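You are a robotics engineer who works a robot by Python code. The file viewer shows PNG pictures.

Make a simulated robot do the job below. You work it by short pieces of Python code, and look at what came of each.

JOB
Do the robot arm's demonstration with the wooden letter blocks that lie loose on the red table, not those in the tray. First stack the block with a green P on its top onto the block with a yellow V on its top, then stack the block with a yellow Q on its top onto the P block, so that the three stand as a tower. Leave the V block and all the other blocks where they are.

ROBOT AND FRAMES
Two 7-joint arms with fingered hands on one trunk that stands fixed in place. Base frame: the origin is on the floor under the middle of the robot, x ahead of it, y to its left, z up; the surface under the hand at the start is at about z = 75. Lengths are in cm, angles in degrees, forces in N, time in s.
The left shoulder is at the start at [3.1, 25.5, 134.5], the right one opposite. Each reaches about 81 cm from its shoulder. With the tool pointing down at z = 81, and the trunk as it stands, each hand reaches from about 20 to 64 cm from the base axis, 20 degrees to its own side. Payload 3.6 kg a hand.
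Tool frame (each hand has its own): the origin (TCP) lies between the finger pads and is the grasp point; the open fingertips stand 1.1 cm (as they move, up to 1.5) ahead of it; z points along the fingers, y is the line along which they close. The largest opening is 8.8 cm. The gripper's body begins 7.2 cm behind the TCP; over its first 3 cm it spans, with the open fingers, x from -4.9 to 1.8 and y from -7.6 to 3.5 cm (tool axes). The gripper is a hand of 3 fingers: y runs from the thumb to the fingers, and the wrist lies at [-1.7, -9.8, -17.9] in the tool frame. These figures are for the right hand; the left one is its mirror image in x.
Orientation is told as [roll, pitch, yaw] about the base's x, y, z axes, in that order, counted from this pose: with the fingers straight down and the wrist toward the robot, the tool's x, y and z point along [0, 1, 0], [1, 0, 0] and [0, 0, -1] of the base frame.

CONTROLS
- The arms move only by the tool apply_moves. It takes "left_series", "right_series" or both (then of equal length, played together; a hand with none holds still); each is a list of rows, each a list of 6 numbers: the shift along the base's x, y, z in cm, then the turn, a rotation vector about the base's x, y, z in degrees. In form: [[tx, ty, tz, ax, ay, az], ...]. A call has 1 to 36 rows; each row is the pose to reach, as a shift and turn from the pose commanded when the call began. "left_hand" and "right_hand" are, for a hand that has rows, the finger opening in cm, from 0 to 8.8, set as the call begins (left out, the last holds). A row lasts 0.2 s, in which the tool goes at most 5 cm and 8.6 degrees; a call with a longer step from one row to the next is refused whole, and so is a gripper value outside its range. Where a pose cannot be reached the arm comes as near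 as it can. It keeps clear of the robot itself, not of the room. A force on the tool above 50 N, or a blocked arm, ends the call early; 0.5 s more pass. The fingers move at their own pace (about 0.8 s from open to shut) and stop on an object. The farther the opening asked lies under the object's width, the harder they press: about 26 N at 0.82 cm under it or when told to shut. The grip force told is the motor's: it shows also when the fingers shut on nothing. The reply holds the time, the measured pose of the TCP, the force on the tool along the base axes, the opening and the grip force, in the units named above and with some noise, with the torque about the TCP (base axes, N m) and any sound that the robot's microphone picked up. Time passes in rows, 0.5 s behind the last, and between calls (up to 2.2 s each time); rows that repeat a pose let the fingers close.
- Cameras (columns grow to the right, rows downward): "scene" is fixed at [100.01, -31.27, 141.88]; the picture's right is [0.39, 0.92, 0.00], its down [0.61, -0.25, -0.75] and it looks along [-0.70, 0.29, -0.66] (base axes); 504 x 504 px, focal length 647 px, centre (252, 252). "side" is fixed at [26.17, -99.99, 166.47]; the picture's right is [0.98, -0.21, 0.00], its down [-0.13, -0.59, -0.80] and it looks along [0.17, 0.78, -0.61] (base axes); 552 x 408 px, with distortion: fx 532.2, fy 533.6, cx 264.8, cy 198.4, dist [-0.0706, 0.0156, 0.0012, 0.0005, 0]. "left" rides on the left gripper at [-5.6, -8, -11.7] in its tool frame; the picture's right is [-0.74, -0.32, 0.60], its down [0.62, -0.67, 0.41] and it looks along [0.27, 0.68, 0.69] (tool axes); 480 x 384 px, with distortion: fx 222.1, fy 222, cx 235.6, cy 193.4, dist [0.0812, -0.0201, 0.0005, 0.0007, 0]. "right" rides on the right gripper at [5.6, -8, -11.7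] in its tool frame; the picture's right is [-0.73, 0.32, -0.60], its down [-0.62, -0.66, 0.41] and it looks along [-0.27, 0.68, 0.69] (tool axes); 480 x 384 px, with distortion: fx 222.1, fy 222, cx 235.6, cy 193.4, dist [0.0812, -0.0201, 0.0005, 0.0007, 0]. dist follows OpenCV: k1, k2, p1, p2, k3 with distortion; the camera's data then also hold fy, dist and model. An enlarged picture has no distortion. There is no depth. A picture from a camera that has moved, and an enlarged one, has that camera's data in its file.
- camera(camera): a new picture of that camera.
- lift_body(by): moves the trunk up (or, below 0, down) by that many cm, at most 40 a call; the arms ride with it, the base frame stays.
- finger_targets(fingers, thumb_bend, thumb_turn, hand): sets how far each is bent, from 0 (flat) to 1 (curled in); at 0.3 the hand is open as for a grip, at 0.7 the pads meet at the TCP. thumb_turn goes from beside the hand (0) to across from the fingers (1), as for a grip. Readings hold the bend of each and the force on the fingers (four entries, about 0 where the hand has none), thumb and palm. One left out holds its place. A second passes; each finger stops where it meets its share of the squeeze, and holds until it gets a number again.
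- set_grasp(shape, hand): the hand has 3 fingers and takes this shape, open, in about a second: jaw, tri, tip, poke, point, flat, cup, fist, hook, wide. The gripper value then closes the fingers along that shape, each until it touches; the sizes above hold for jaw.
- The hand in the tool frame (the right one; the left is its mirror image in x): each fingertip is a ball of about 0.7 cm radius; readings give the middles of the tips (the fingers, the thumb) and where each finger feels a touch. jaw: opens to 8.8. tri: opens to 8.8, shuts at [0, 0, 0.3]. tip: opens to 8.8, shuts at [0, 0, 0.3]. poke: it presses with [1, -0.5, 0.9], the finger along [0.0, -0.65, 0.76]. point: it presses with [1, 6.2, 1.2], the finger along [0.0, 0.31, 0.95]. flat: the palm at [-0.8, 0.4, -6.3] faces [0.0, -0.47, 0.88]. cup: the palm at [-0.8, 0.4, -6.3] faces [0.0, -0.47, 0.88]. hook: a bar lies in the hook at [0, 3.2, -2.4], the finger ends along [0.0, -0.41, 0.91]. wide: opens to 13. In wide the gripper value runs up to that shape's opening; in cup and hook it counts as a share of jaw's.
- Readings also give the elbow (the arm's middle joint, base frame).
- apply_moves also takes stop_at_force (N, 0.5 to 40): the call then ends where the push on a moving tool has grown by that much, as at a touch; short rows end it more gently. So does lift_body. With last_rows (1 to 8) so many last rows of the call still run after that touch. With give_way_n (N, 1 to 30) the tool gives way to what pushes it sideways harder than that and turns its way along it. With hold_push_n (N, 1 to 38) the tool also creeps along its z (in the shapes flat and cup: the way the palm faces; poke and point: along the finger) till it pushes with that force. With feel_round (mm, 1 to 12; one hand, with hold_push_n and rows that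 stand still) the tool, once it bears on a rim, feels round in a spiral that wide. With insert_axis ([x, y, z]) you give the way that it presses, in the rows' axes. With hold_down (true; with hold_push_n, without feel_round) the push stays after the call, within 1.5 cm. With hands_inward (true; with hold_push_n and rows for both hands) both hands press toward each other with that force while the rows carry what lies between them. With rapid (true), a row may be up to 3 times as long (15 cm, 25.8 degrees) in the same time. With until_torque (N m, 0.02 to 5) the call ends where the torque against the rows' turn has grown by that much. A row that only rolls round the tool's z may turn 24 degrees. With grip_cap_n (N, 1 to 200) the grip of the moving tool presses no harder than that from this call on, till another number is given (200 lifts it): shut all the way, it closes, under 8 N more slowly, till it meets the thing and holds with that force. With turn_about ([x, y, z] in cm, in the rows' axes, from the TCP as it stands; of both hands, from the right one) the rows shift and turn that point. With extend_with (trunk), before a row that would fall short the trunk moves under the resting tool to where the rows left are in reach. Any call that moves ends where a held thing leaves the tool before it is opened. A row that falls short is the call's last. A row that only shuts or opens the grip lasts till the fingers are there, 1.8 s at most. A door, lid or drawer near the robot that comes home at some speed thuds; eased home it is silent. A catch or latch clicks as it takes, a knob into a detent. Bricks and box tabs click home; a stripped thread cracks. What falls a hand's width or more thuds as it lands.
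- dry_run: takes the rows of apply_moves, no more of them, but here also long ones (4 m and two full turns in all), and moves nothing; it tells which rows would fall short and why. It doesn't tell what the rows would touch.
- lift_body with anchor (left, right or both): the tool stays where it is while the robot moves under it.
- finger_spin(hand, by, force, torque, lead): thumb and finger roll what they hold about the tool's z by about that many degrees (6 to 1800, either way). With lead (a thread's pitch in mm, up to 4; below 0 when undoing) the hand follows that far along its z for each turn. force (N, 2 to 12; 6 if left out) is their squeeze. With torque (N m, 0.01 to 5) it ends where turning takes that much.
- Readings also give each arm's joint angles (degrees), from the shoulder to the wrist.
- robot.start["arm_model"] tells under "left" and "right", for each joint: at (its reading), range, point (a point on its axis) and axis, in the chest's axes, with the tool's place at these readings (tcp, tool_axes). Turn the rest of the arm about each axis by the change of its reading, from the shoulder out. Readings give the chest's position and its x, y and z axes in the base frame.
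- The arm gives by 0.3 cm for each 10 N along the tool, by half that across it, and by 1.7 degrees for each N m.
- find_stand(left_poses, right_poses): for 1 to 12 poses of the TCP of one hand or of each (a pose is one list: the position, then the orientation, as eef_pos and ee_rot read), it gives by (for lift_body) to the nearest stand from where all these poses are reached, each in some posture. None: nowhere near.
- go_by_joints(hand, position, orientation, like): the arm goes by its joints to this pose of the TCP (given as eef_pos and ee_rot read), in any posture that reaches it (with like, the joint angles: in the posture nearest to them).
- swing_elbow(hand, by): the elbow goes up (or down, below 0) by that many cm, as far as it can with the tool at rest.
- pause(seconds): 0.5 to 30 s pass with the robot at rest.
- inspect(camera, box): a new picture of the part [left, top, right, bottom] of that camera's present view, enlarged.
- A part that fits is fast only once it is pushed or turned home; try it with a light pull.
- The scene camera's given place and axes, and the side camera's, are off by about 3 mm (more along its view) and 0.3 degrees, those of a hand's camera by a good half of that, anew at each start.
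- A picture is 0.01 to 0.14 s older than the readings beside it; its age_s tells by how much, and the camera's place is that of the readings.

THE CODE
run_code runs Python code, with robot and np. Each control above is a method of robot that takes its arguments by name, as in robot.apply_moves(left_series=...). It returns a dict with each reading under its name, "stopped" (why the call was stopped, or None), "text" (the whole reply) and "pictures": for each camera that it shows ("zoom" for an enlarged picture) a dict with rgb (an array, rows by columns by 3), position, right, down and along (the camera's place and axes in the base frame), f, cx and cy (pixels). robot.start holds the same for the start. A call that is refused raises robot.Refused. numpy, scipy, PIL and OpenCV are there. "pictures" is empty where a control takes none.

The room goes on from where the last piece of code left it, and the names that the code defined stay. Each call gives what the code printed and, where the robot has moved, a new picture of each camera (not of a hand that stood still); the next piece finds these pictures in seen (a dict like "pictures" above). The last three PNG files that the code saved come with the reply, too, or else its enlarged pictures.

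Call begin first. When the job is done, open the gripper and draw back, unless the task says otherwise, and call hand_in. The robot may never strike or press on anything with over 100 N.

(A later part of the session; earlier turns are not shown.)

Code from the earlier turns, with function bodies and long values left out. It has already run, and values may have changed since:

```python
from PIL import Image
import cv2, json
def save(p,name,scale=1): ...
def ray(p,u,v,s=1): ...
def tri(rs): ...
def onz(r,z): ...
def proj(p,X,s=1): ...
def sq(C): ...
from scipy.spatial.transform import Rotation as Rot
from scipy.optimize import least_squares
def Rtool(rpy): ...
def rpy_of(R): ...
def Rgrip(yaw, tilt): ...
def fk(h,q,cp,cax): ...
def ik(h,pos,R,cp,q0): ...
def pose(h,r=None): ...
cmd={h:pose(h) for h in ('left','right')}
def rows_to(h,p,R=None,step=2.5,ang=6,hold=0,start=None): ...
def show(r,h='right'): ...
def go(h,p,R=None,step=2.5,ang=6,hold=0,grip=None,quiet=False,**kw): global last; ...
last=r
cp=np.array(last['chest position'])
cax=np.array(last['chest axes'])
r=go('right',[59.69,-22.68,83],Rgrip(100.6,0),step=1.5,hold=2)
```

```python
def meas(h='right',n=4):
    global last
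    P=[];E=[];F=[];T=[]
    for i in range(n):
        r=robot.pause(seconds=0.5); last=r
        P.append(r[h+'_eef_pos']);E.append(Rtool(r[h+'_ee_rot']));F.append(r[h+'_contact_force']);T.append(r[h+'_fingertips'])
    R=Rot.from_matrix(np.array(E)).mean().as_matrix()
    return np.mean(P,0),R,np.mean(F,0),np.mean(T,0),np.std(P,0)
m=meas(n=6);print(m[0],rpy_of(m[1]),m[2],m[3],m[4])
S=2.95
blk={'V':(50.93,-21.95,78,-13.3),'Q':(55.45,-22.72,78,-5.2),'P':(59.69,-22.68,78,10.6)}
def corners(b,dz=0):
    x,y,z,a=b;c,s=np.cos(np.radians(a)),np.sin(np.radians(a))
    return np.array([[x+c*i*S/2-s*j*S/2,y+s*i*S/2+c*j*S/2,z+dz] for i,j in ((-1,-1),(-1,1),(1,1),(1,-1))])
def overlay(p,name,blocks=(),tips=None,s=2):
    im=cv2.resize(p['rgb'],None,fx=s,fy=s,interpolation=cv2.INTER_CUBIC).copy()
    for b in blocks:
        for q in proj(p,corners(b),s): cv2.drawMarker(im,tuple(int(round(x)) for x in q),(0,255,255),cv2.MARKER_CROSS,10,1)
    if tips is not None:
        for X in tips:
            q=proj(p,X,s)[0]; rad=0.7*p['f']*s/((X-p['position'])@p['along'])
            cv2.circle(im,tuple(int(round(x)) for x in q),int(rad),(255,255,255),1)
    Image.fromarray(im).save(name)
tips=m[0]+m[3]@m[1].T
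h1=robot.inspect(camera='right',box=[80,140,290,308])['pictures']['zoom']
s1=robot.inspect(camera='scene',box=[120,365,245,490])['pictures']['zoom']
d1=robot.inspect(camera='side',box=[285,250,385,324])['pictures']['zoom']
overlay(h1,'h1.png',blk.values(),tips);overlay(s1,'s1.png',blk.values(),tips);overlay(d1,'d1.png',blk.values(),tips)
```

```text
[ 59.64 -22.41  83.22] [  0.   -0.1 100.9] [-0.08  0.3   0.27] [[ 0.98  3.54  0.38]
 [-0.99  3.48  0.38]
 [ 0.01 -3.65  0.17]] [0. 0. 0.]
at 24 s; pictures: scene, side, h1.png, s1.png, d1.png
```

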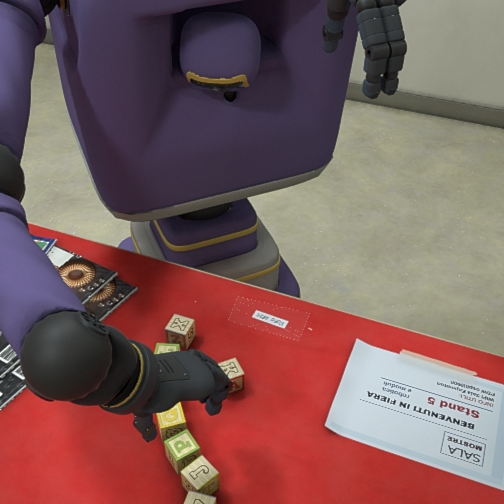

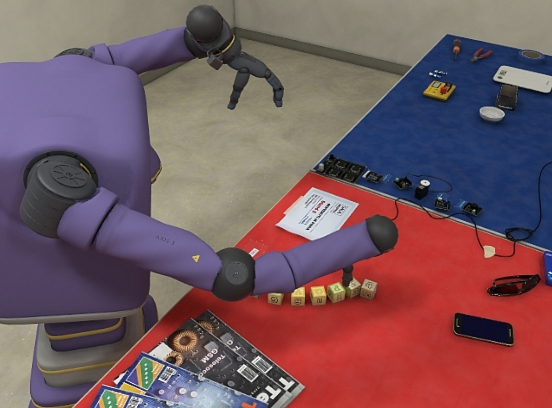

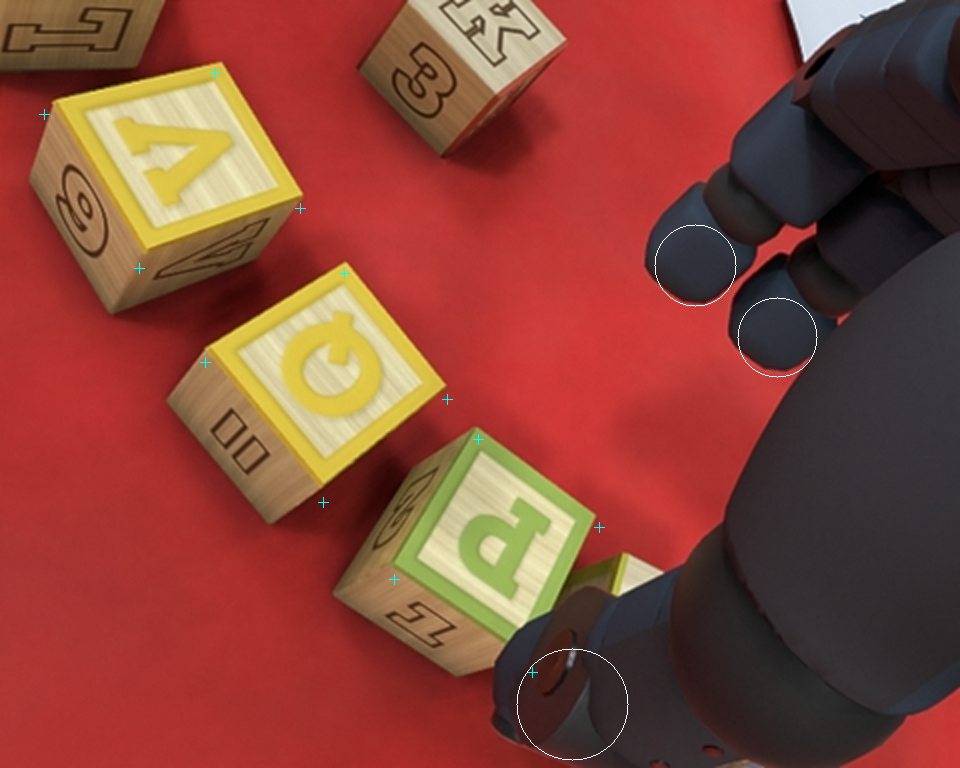

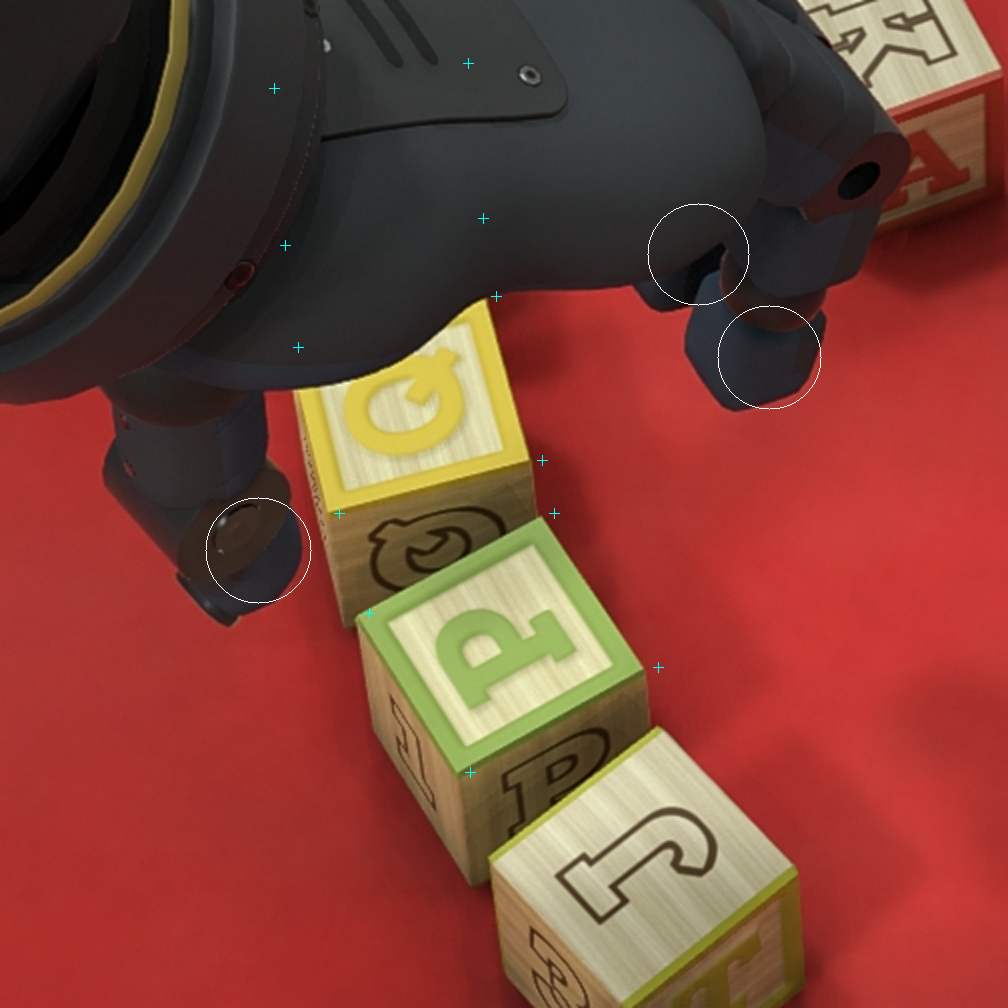

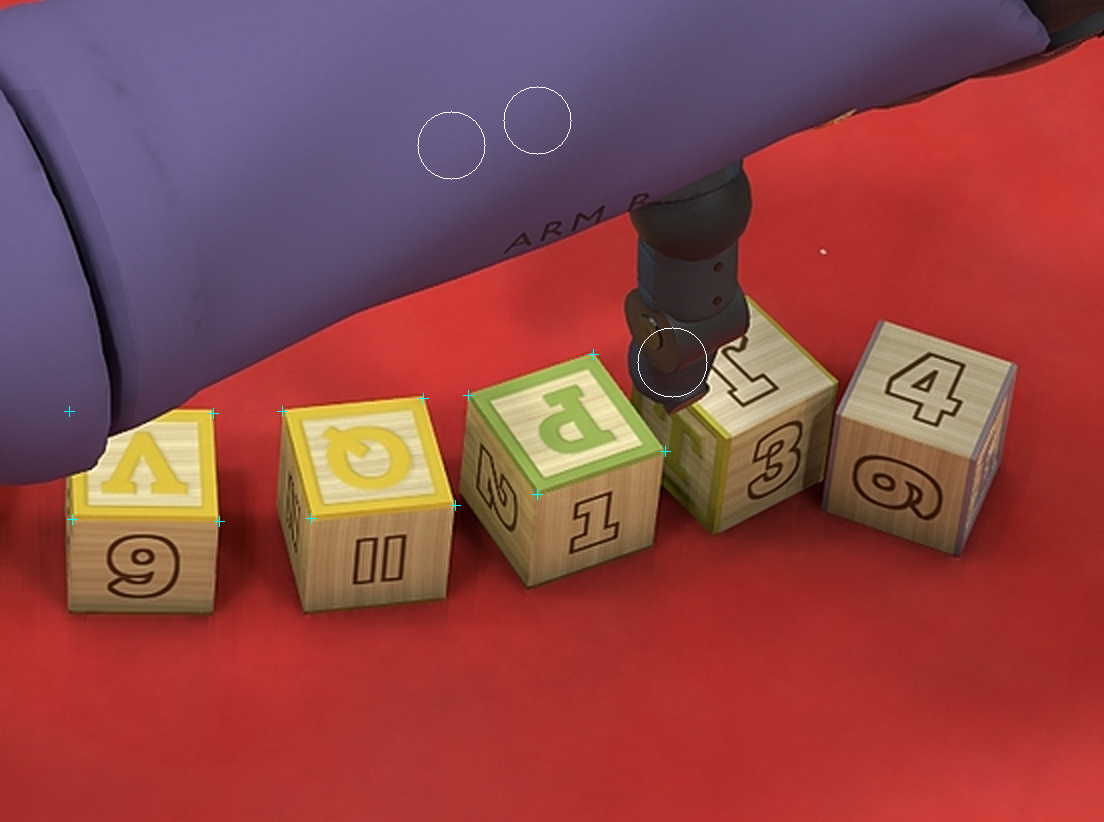

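```python
o=[(corners(blk['P'])[0],(393,564)),(corners(blk['P'])[1],(476,427)),(corners(blk['P'])[2],(597,516))]
o+=list(zip(corners(blk['Q']),[(208,348),(346,262),(446,385),(321,485)]))+list(zip(corners(blk['V']),[(52,101),(221,62),(303,196),(147,251)]))
o+=[(corners(blk['V'],-S)[0],(29,178)),(corners(blk['V'],-S)[3],(112,313)),(corners(blk['Q'],-S)[0],(166,399)),(corners(blk['Q'],-S)[3],(271,524)),(corners(blk['P'],-S)[0],(333,594)),(corners(blk['P'],-S)[3],(457,676))]
X=np.array([a for a,b in o]);U=np.array([b for a,b in o],float)
s=least_squares(lambda t:(proj(h1,X+t,2)-U).ravel(),np.zeros(3));print('scene offset',s.x,np.abs(s.fun).mean())
s=least_squares(lambda t:(proj(h1,tips[:2]+t[0]*h1['right']+t[1]*h1['down'],2)-np.array([(692,255),(776,327)])).ravel(),np.zeros(2));print('tip offset',s.x[0]*h1['right']+s.x[1]*h1['down'])
cmd['right']=(m[0],m[1])
r=go('right',[59.69,-22.68,79.8],Rgrip(100.6,0),step=1,hold=2)
def look(blocks,hb=[110,150,320,318],sb=[120,365,245,490],db=[285,250,385,324]):
    global h1,s1,d1
    p,R=pose('right'); tips=p+np.array(last['right_fingertips'])@R.T
    h1=robot.inspect(camera='right',box=hb)['pictures']['zoom']
    s1=robot.inspect(camera='scene',box=sb)['pictures']['zoom']
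    d1=robot.inspect(camera='side',box=db)['pictures']['zoom']
    overlay(h1,'h1.png',blocks,tips);overlay(s1,'s1.png',blocks,tips);overlay(d1,'d1.png',blocks,tips)
look(blk.values())
```

```text
scene offset [-0.17  0.28 -0.11] 2.0080986095944353
tip offset [-0.15  0.08  0.05]
t 25.4 stopped None
   eef_pos [59.82, -22.86, 79.56]
   ee_rot [0.0, -0.2, 100.3]
   contact_force [-0.3, 0.0, 0.6]
   moment [-0.02, -0.02, 0.03]
   finger_gap 5.46
   finger_force 0.1
   finger forces [0.1, 0.1, 0.0, 0.0, 0.0, 0.0]
   fingertips [[0.98, 3.54, 0.38], [-0.99, 3.48, 0.38], [0.01, -3.65, 0.17]]
   joint angles [66.9, 20.7, -42.7, 42.0, 82.7, -89.4, -91.8]
   elbow [34.09, -34.65, 100.7]
at 25 s; pictures: scene, right, side, h1.png, s1.png, d1.png
```

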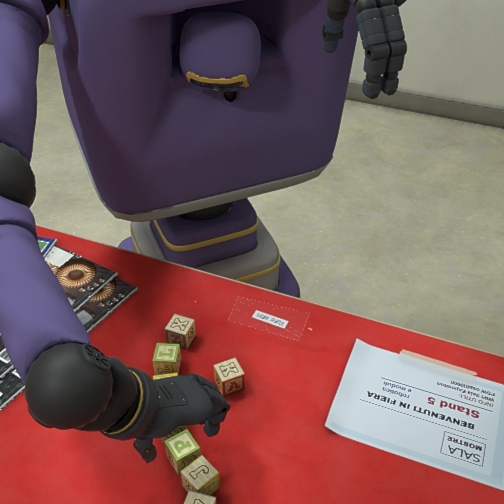

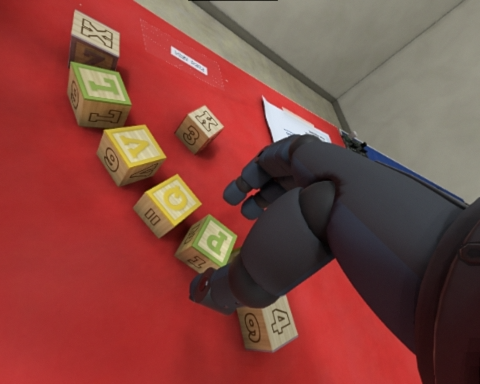

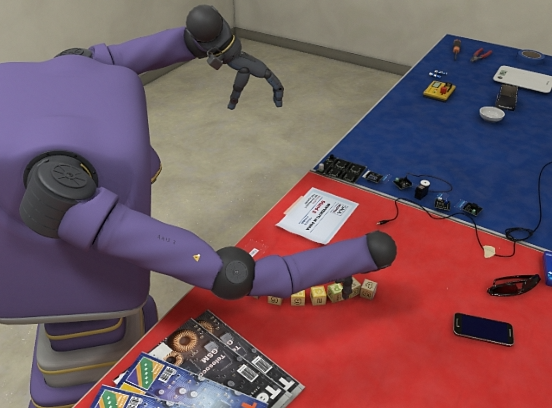

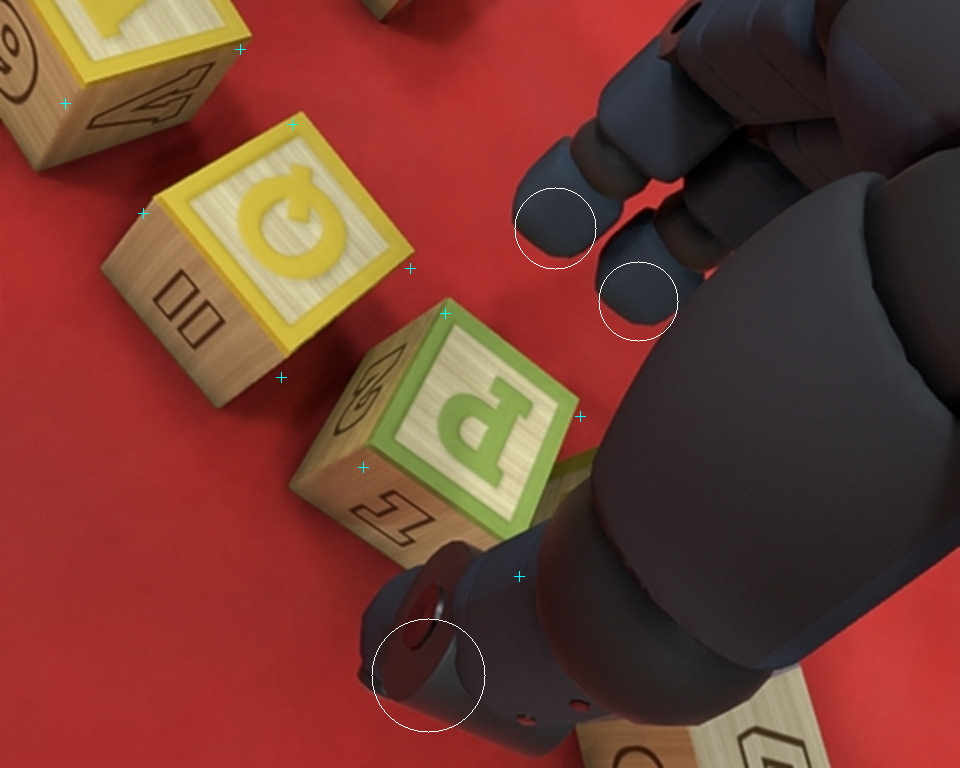

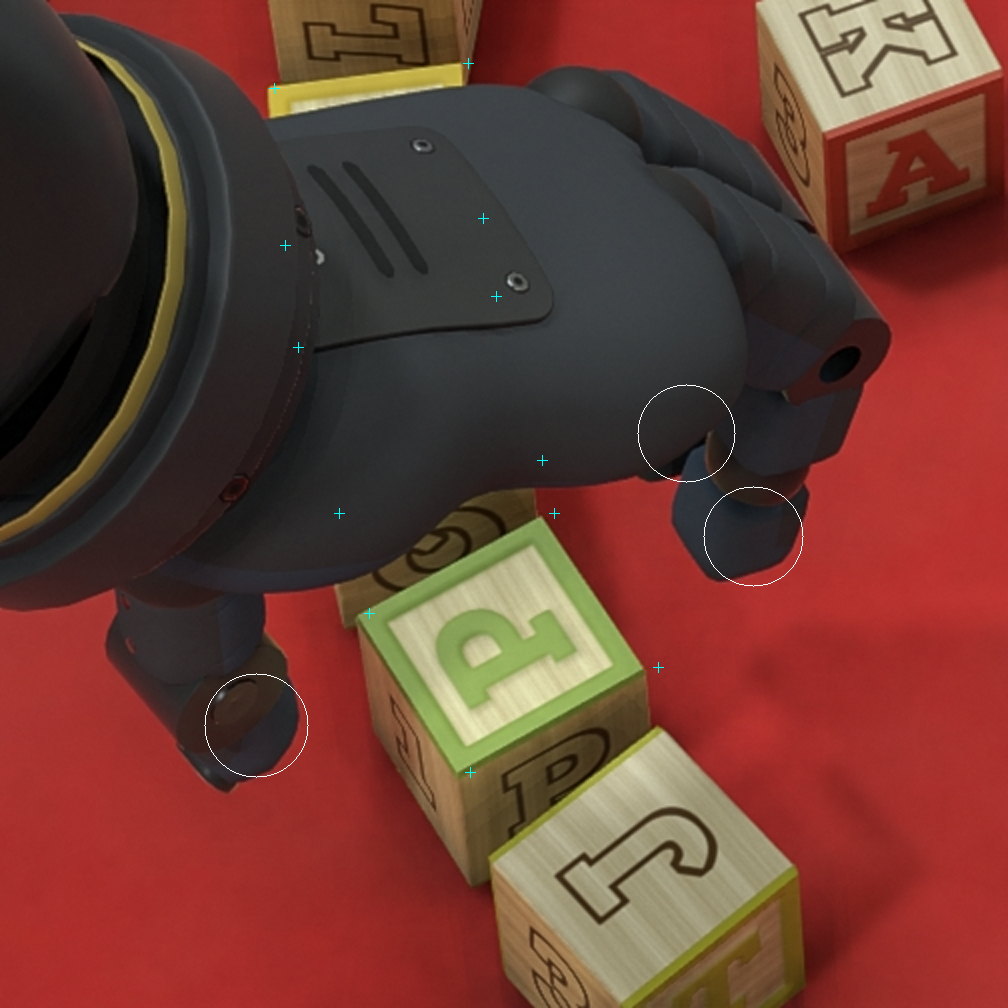

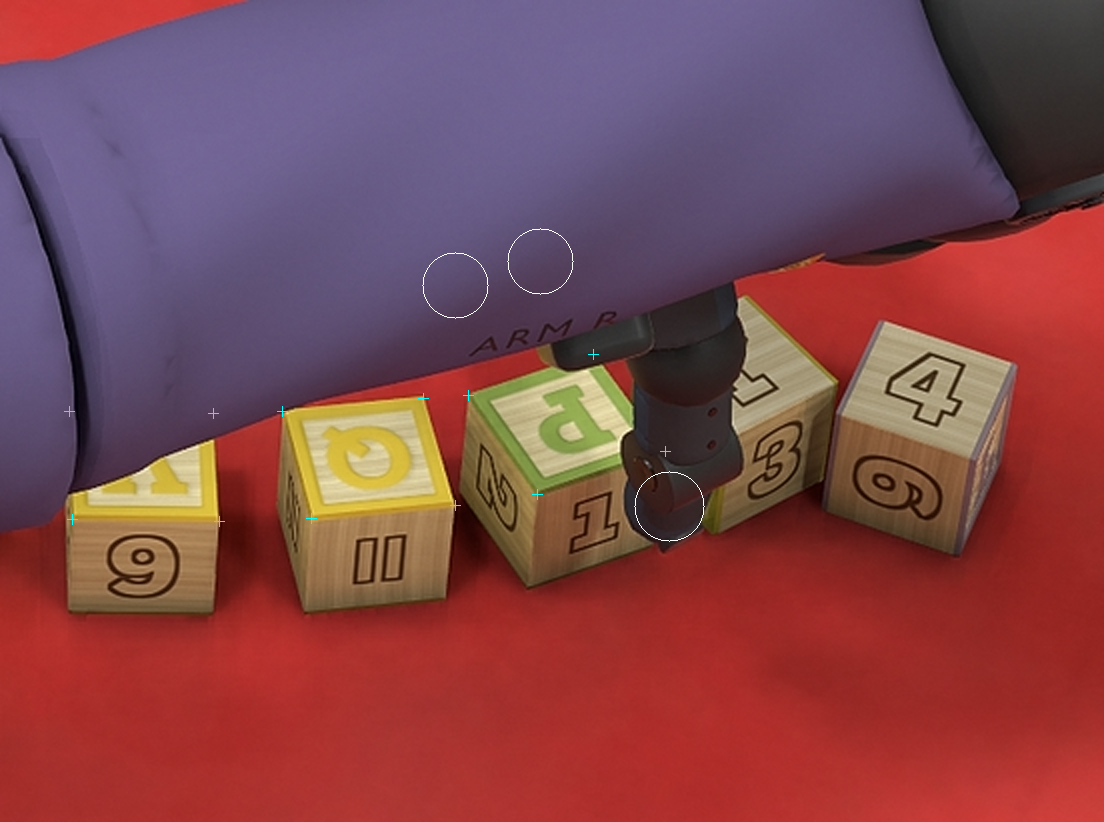

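```python
p,R=pose('right')
print('cam in tool',(h1['position']-p)@R, h1['right']@R,h1['down']@R,h1['along']@R)
st=robot.start['pictures']['right'];p_,R_=pose('right',robot.start)
print('start',(st['position']-p_)@R_, st['right']@R_,st['down']@R_,st['along']@R_)
o=[(corners(blk['P'])[0],(368,446)),(corners(blk['P'])[1],(448,297)),(corners(blk['P'])[2],(580,400)),(corners(blk['P'],-S)[0],(289,486))]
o+=list(zip(corners(blk['Q']),[(155,198),(302,111),(415,250),(286,358)]))+[(corners(blk['V'])[2],(252,36)),(corners(blk['V'])[3],(84,84))]
o+=[(corners(blk['V'],-S)[3],(39,171)),(corners(blk['Q'],-S)[0],(100,268)),(corners(blk['Q'],-S)[3],(219,408))]
X=np.array([a for a,b in o]);U=np.array([b for a,b in o],float)
s=least_squares(lambda t:(proj(h1,X+t,2)-U).ravel(),np.zeros(3));print('scene offset',s.x,np.abs(s.fun).mean())
Pc=np.array([59.69,-22.68,78])+s.x
print('P top in tool',(Pc-p)@R)
tips=p+np.array(last['right_fingertips'])@R.T
s=least_squares(lambda t:(proj(h1,tips[:2]+t[0]*h1['right']+t[1]*h1['down'],2)-np.array([(560,210),(645,279)])).ravel(),np.zeros(2));d=s.x[0]*h1['right']+s.x[1]*h1['down'];print('tip offset',d,d@R)
```

```text
cam in tool [  5.68  -7.74 -11.84] [-0.73  0.32 -0.6 ] [-0.62 -0.66  0.41] [-0.27  0.68  0.69]
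start [  5.62  -8.14 -11.56] [-0.73  0.32 -0.6 ] [-0.62 -0.66  0.41] [-0.27  0.68  0.69]
scene offset [-0.11  0.48 -0.21] 2.59067019293109
P top in tool [0.11 0.69 1.77]
tip offset [-0.18  0.23  0.2 ] [ 0.13  0.26 -0.2 ]
at 25 s; pictures: none, as the robot has not moved
```

```python
p,R=cmd['right']
r=go('right',p+R@np.array([0.0,0.35,0]),hold=1,quiet=True)
r=go('right',cmd['right'][0]+[0,0,-2.8],step=0.5,hold=2,stop_at_force=5)
look(blk.values())
```

```text
t 27.9 stopped None
   eef_pos [59.61, -22.38, 76.93]
   ee_rot [0.0, -0.1, 100.3]
   contact_force [-0.5, 0.2, -0.2]
   moment [-0.01, 0.0, -0.02]
   finger_gap 5.46
   finger_force 0.1
   finger forces [0.1, 0.0, 0.0, 0.0, 0.0, 0.0]
   fingertips [[0.98, 3.54, 0.38], [-0.99, 3.48, 0.38], [0.01, -3.65, 0.17]]
   joint angles [66.4, 18.1, -42.9, 35.9, 81.7, -86.9, -96.1]
   elbow [34.1, -33.16, 100.03]
at 28 s; pictures: scene, right, side, h1.png, s1.png, d1.png
```

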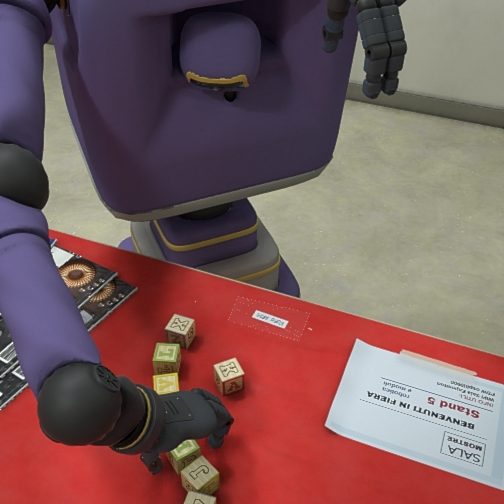

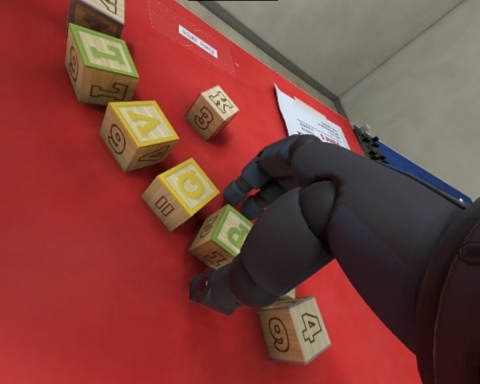

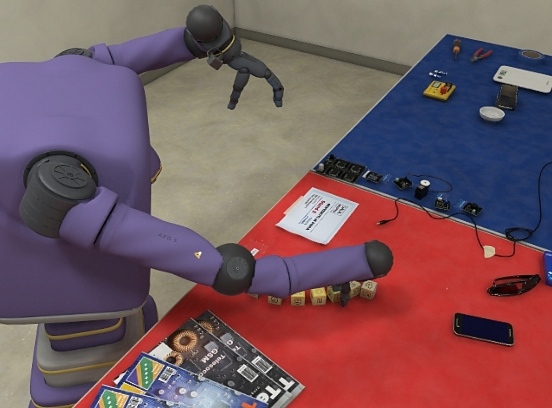

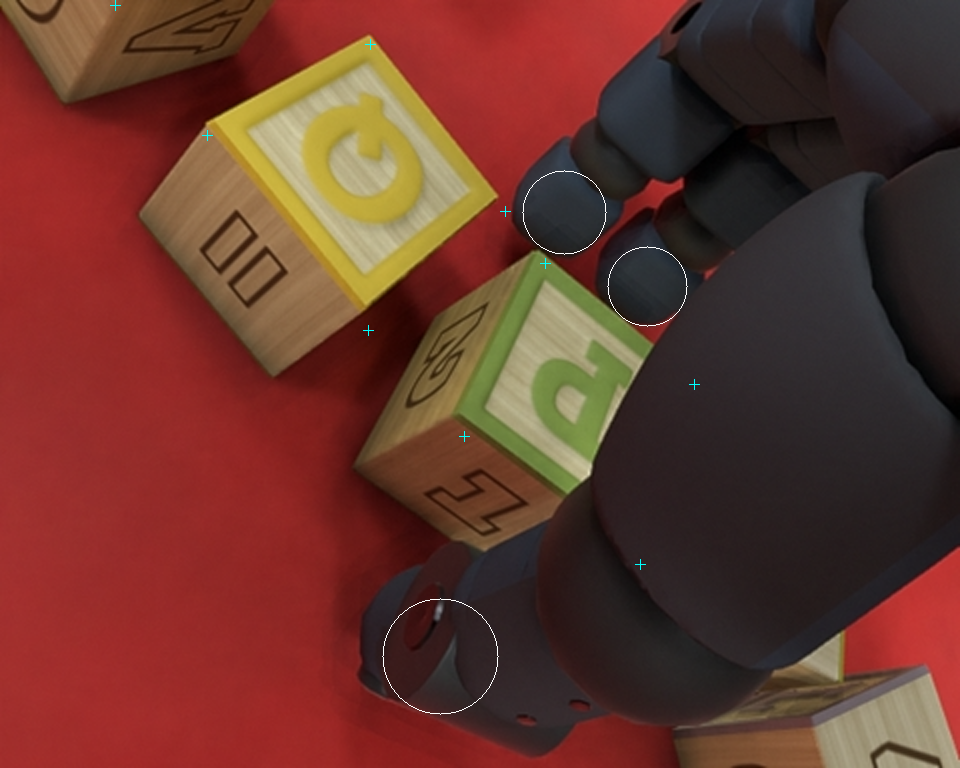

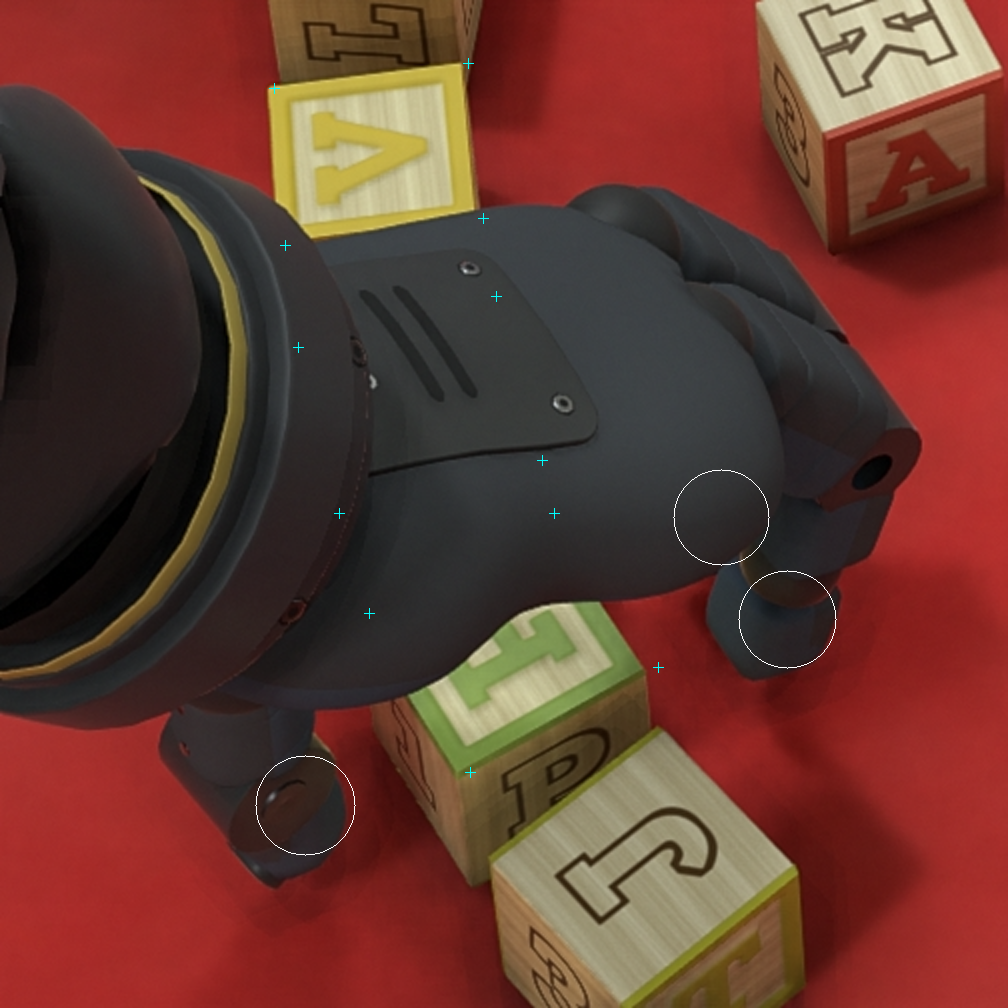

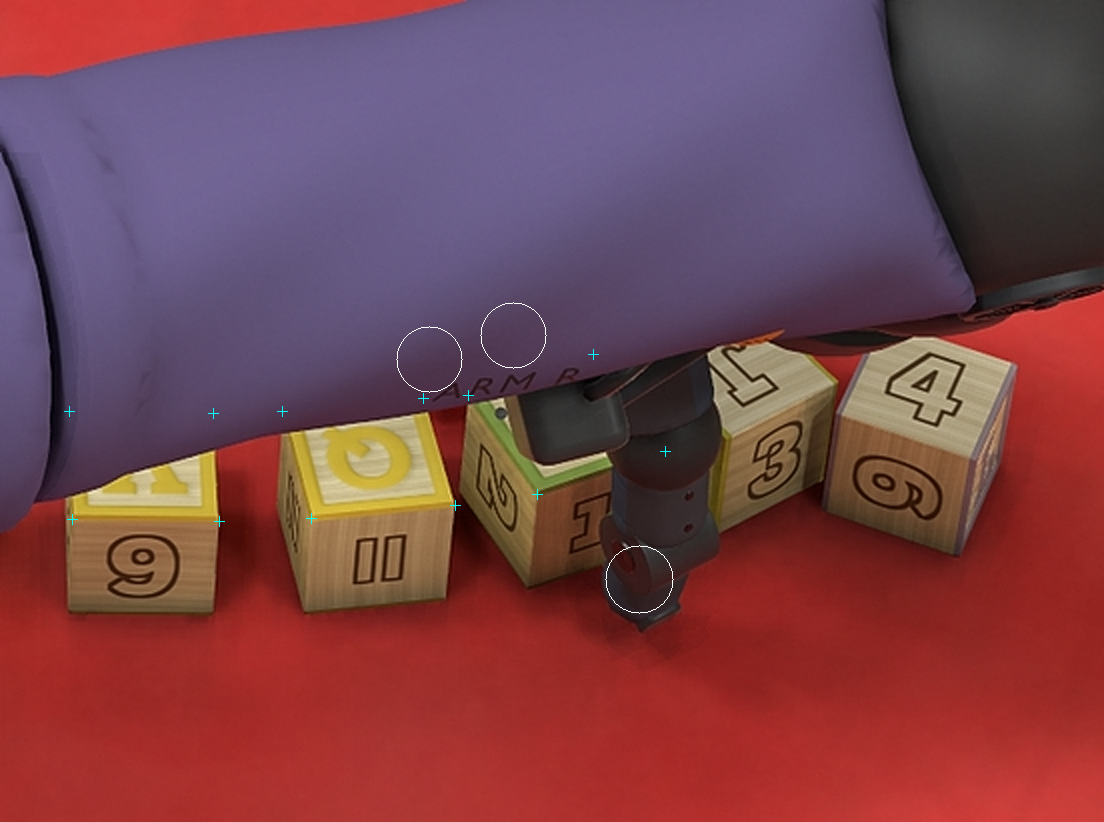

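```python
r=go('right',cmd['right'][0],hold=3,grip=4.0,quiet=True,grip_cap_n=7)
r=go('right',cmd['right'][0],hold=10,grip=1.5,grip_cap_n=7)
print(r['text'])
look(blk.values())
```

```text
t 32.3 stopped None
   eef_pos [59.61, -22.38, 76.93]
   ee_rot [0.0, -0.1, 100.3]
   contact_force [-0.5, 0.3, 0.7]
   moment [-0.03, -0.03, 0.0]
   finger_gap 2.72
   finger_force 7.3
   finger forces [3.1, 2.8, 0.1, 0.0, 5.7, 0.0]
   fingertips [[1.04, 2.04, 0.38], [-1.01, 1.94, 0.24], [0.05, -2.11, 0.21]]
   joint angles [66.4, 18.1, -42.9, 36.0, 81.7, -86.9, -96.1]
   elbow [34.1, -33.16, 100.03]
t: 32.3
left_eef_pos: [46.7, 2.75, 112.88]
left_ee_rot: [0.2, 0.2, 0.0]
left_contact_force: [-0.7, 0.4, -0.1]
left_mean force: [0.08, -0.02, -0.05]
left_moment: [-0.02, -0.02, 0.03]
left_finger_gap: 8.76
left_finger_force: 0.0
left_shape: jaw
left_bend: [0.3, 0.3, 0.97]
left_finger forces: [0.0, 0.1, 0.1, 0.1, 0.0, 0.0]
left_fingertips: [[-0.99, 5.11, 0.28], [1.09, 5.07, 0.32], [0.08, -5.0, 0.05]]
left_joint angles: [102.9, 13.5, -62.5, 109.0, 63.6, -115.7, 81.6]
left_elbow: [38.08, 30.38, 117.96]
right_eef_pos: [59.61, -22.38, 76.93]
right_ee_rot: [0.0, -0.1, 100.3]
right_contact_force: [-0.5, 0.3, 0.7]
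right_mean force: [-0.02, 0.03, 0.08]
right_moment: [-0.03, -0.03, 0.0]
right_finger_gap: 2.72
right_finger_force: 7.3
right_shape: jaw
right_bend: [0.58, 0.57, 1.0]
right_finger forces: [3.1, 2.8, 0.1, 0.0, 5.7, 0.0]
right_fingertips: [[1.04, 2.04, 0.38], [-1.01, 1.94, 0.24], [0.05, -2.11, 0.21]]
right_touch: [[0.97, 1.49, 0.32], [-1.0, 1.52, 0.29], [-0.01, -1.45, 0.21]]
right_joint angles: [66.4, 18.1, -42.9, 36.0, 81.7, -86.9, -96.1]
right_elbow: [34.1, -33.16, 100.03]
right joints allow a turn about the tool's z of: [220.0, 0.0]
trunk travel left (down, up): [-28.6, 47.1]
chest position: [5.9, -0.13, 114.46]
chest axes: [[0.9895, 0.0001, -0.1447], [0.0, 1.0, 0.0005], [0.1447, -0.0005, 0.9895]]
at 32 s; pictures: scene, right, side, h1.png, s1.png, d1.png
```

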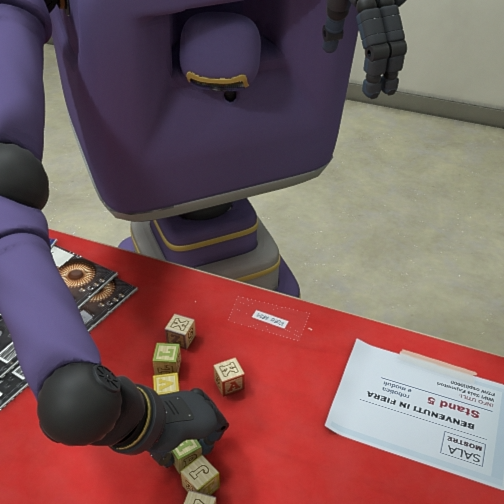

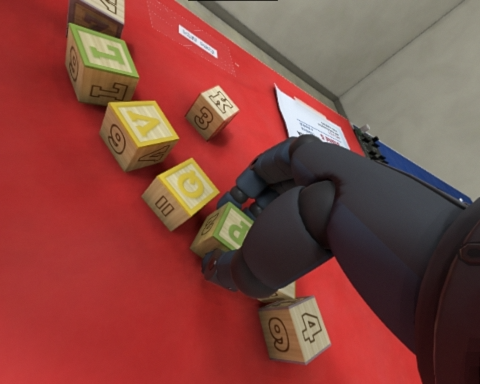

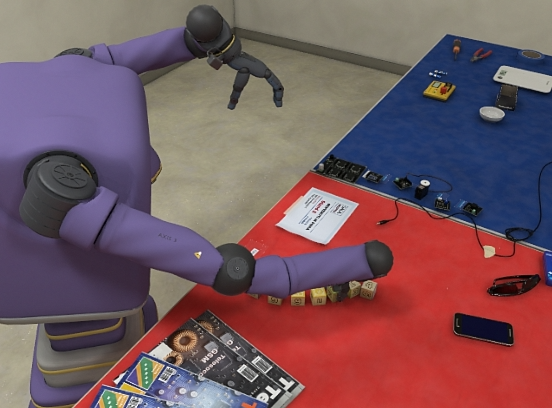

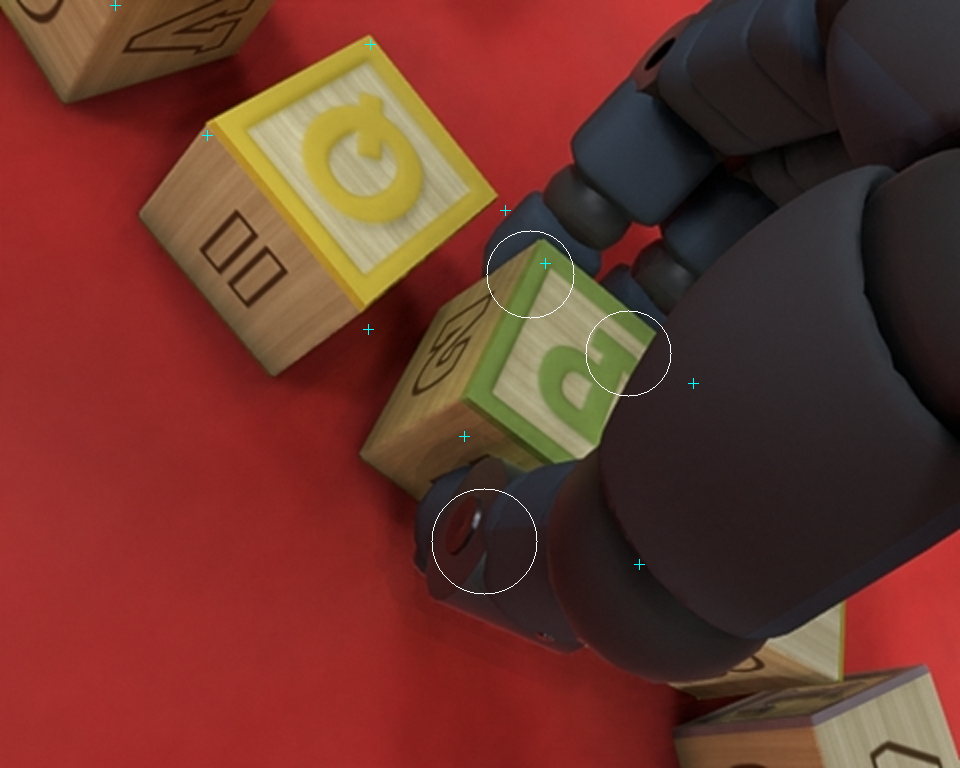

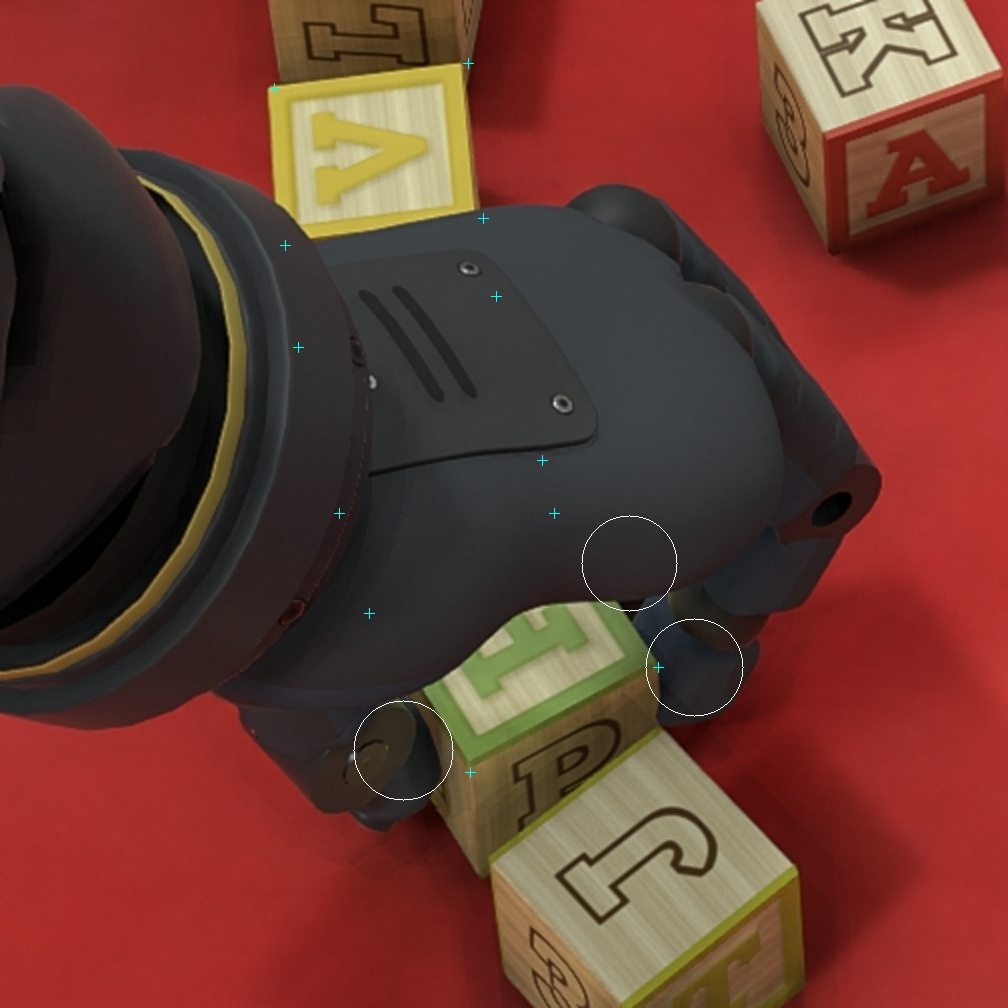

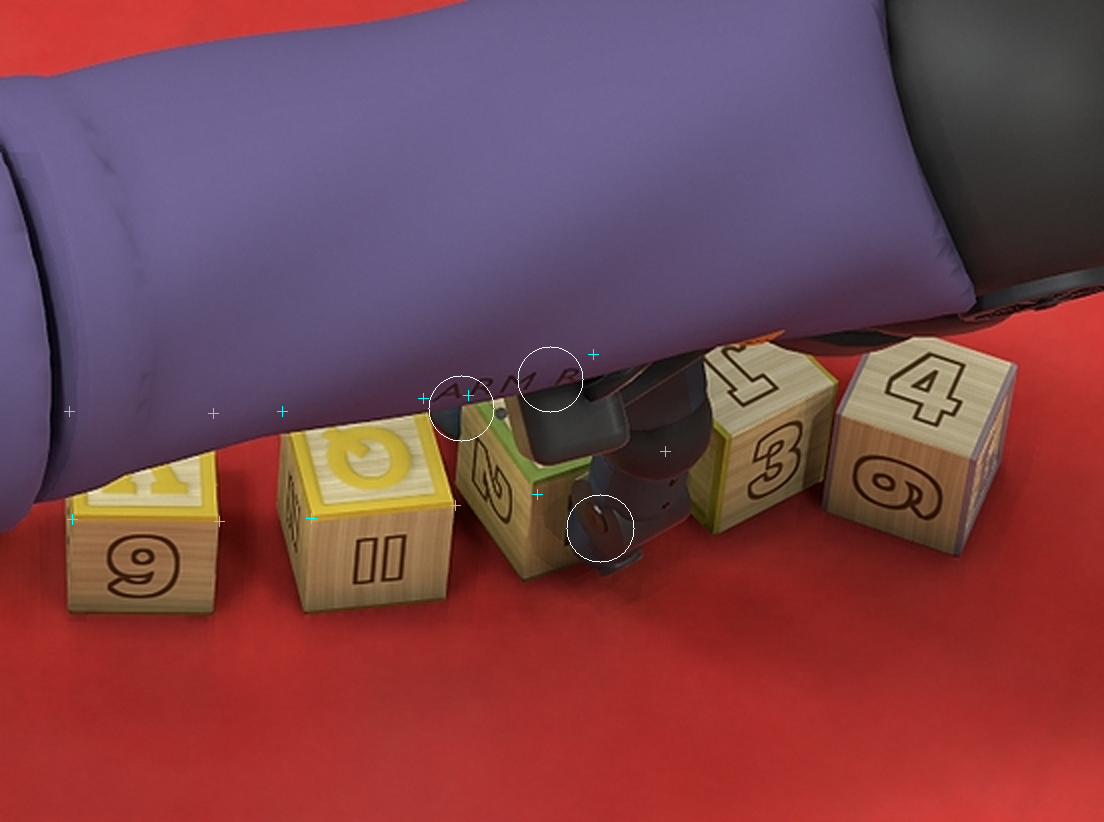

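```python
zgrip=cmd['right'][0][2]; print('grip cmd',cmd['right'][0])
r=go('right',cmd['right'][0]+[0,0,1.5],step=0.4,quiet=True)
r=go('right',cmd['right'][0]+[0,0,4.5],step=1,hold=1)
if r['right_finger_gap']>2.4 and not r['stopped']:
    r=go('right',[50.93-0.1,-21.95+0.33,zgrip+5.2],Rgrip(76.7,0),step=1,ang=3,hold=2)
print(r.get('right_touch'))
look(blk.values(),sb=[105,310,230,435],db=[255,250,355,324])
```

```text
grip cmd [ 59.63 -22.34  77.  ]
t 35.0 stopped None
   eef_pos [59.6, -22.35, 83.06]
   ee_rot [0.0, -0.1, 100.3]
   contact_force [0.5, -0.2, 0.2]
   moment [0.0, -0.05, 0.0]
   finger_gap 2.6
   finger_force 7.1
   finger forces [2.7, 3.0, 0.0, 0.0, 5.7, 0.0]
   fingertips [[1.04, 2.04, 0.38], [-1.01, 1.94, 0.24], [0.05, -2.11, 0.21]]
   joint angles [67.3, 22.4, -41.0, 48.9, 82.6, -92.5, -86.0]
   elbow [34.1, -35.49, 101.23]
t 37.3 stopped None
   eef_pos [50.67, -21.75, 82.18]
   ee_rot [-0.1, 0.1, 76.6]
   contact_force [-0.8, -0.3, -0.9]
   moment [0.02, 0.0, -0.03]
   finger_gap 2.6
   finger_force 7.4
   finger forces [2.8, 2.9, 0.0, 0.1, 5.7, 0.2]
   fingertips [[1.04, 2.04, 0.38], [-1.01, 1.94, 0.24], [0.05, -2.11, 0.21]]
   joint angles [45.1, 40.7, -37.2, 94.8, 78.7, -75.8, -45.4]
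   elbow [24.05, -44.67, 95.9]
[[1.06, 1.45, 0.31], [-0.99, 1.42, 0.27], [0.04, -1.48, 0.26]]
at 37 s; pictures: scene, right, side, h1.png, s1.png, d1.png
```

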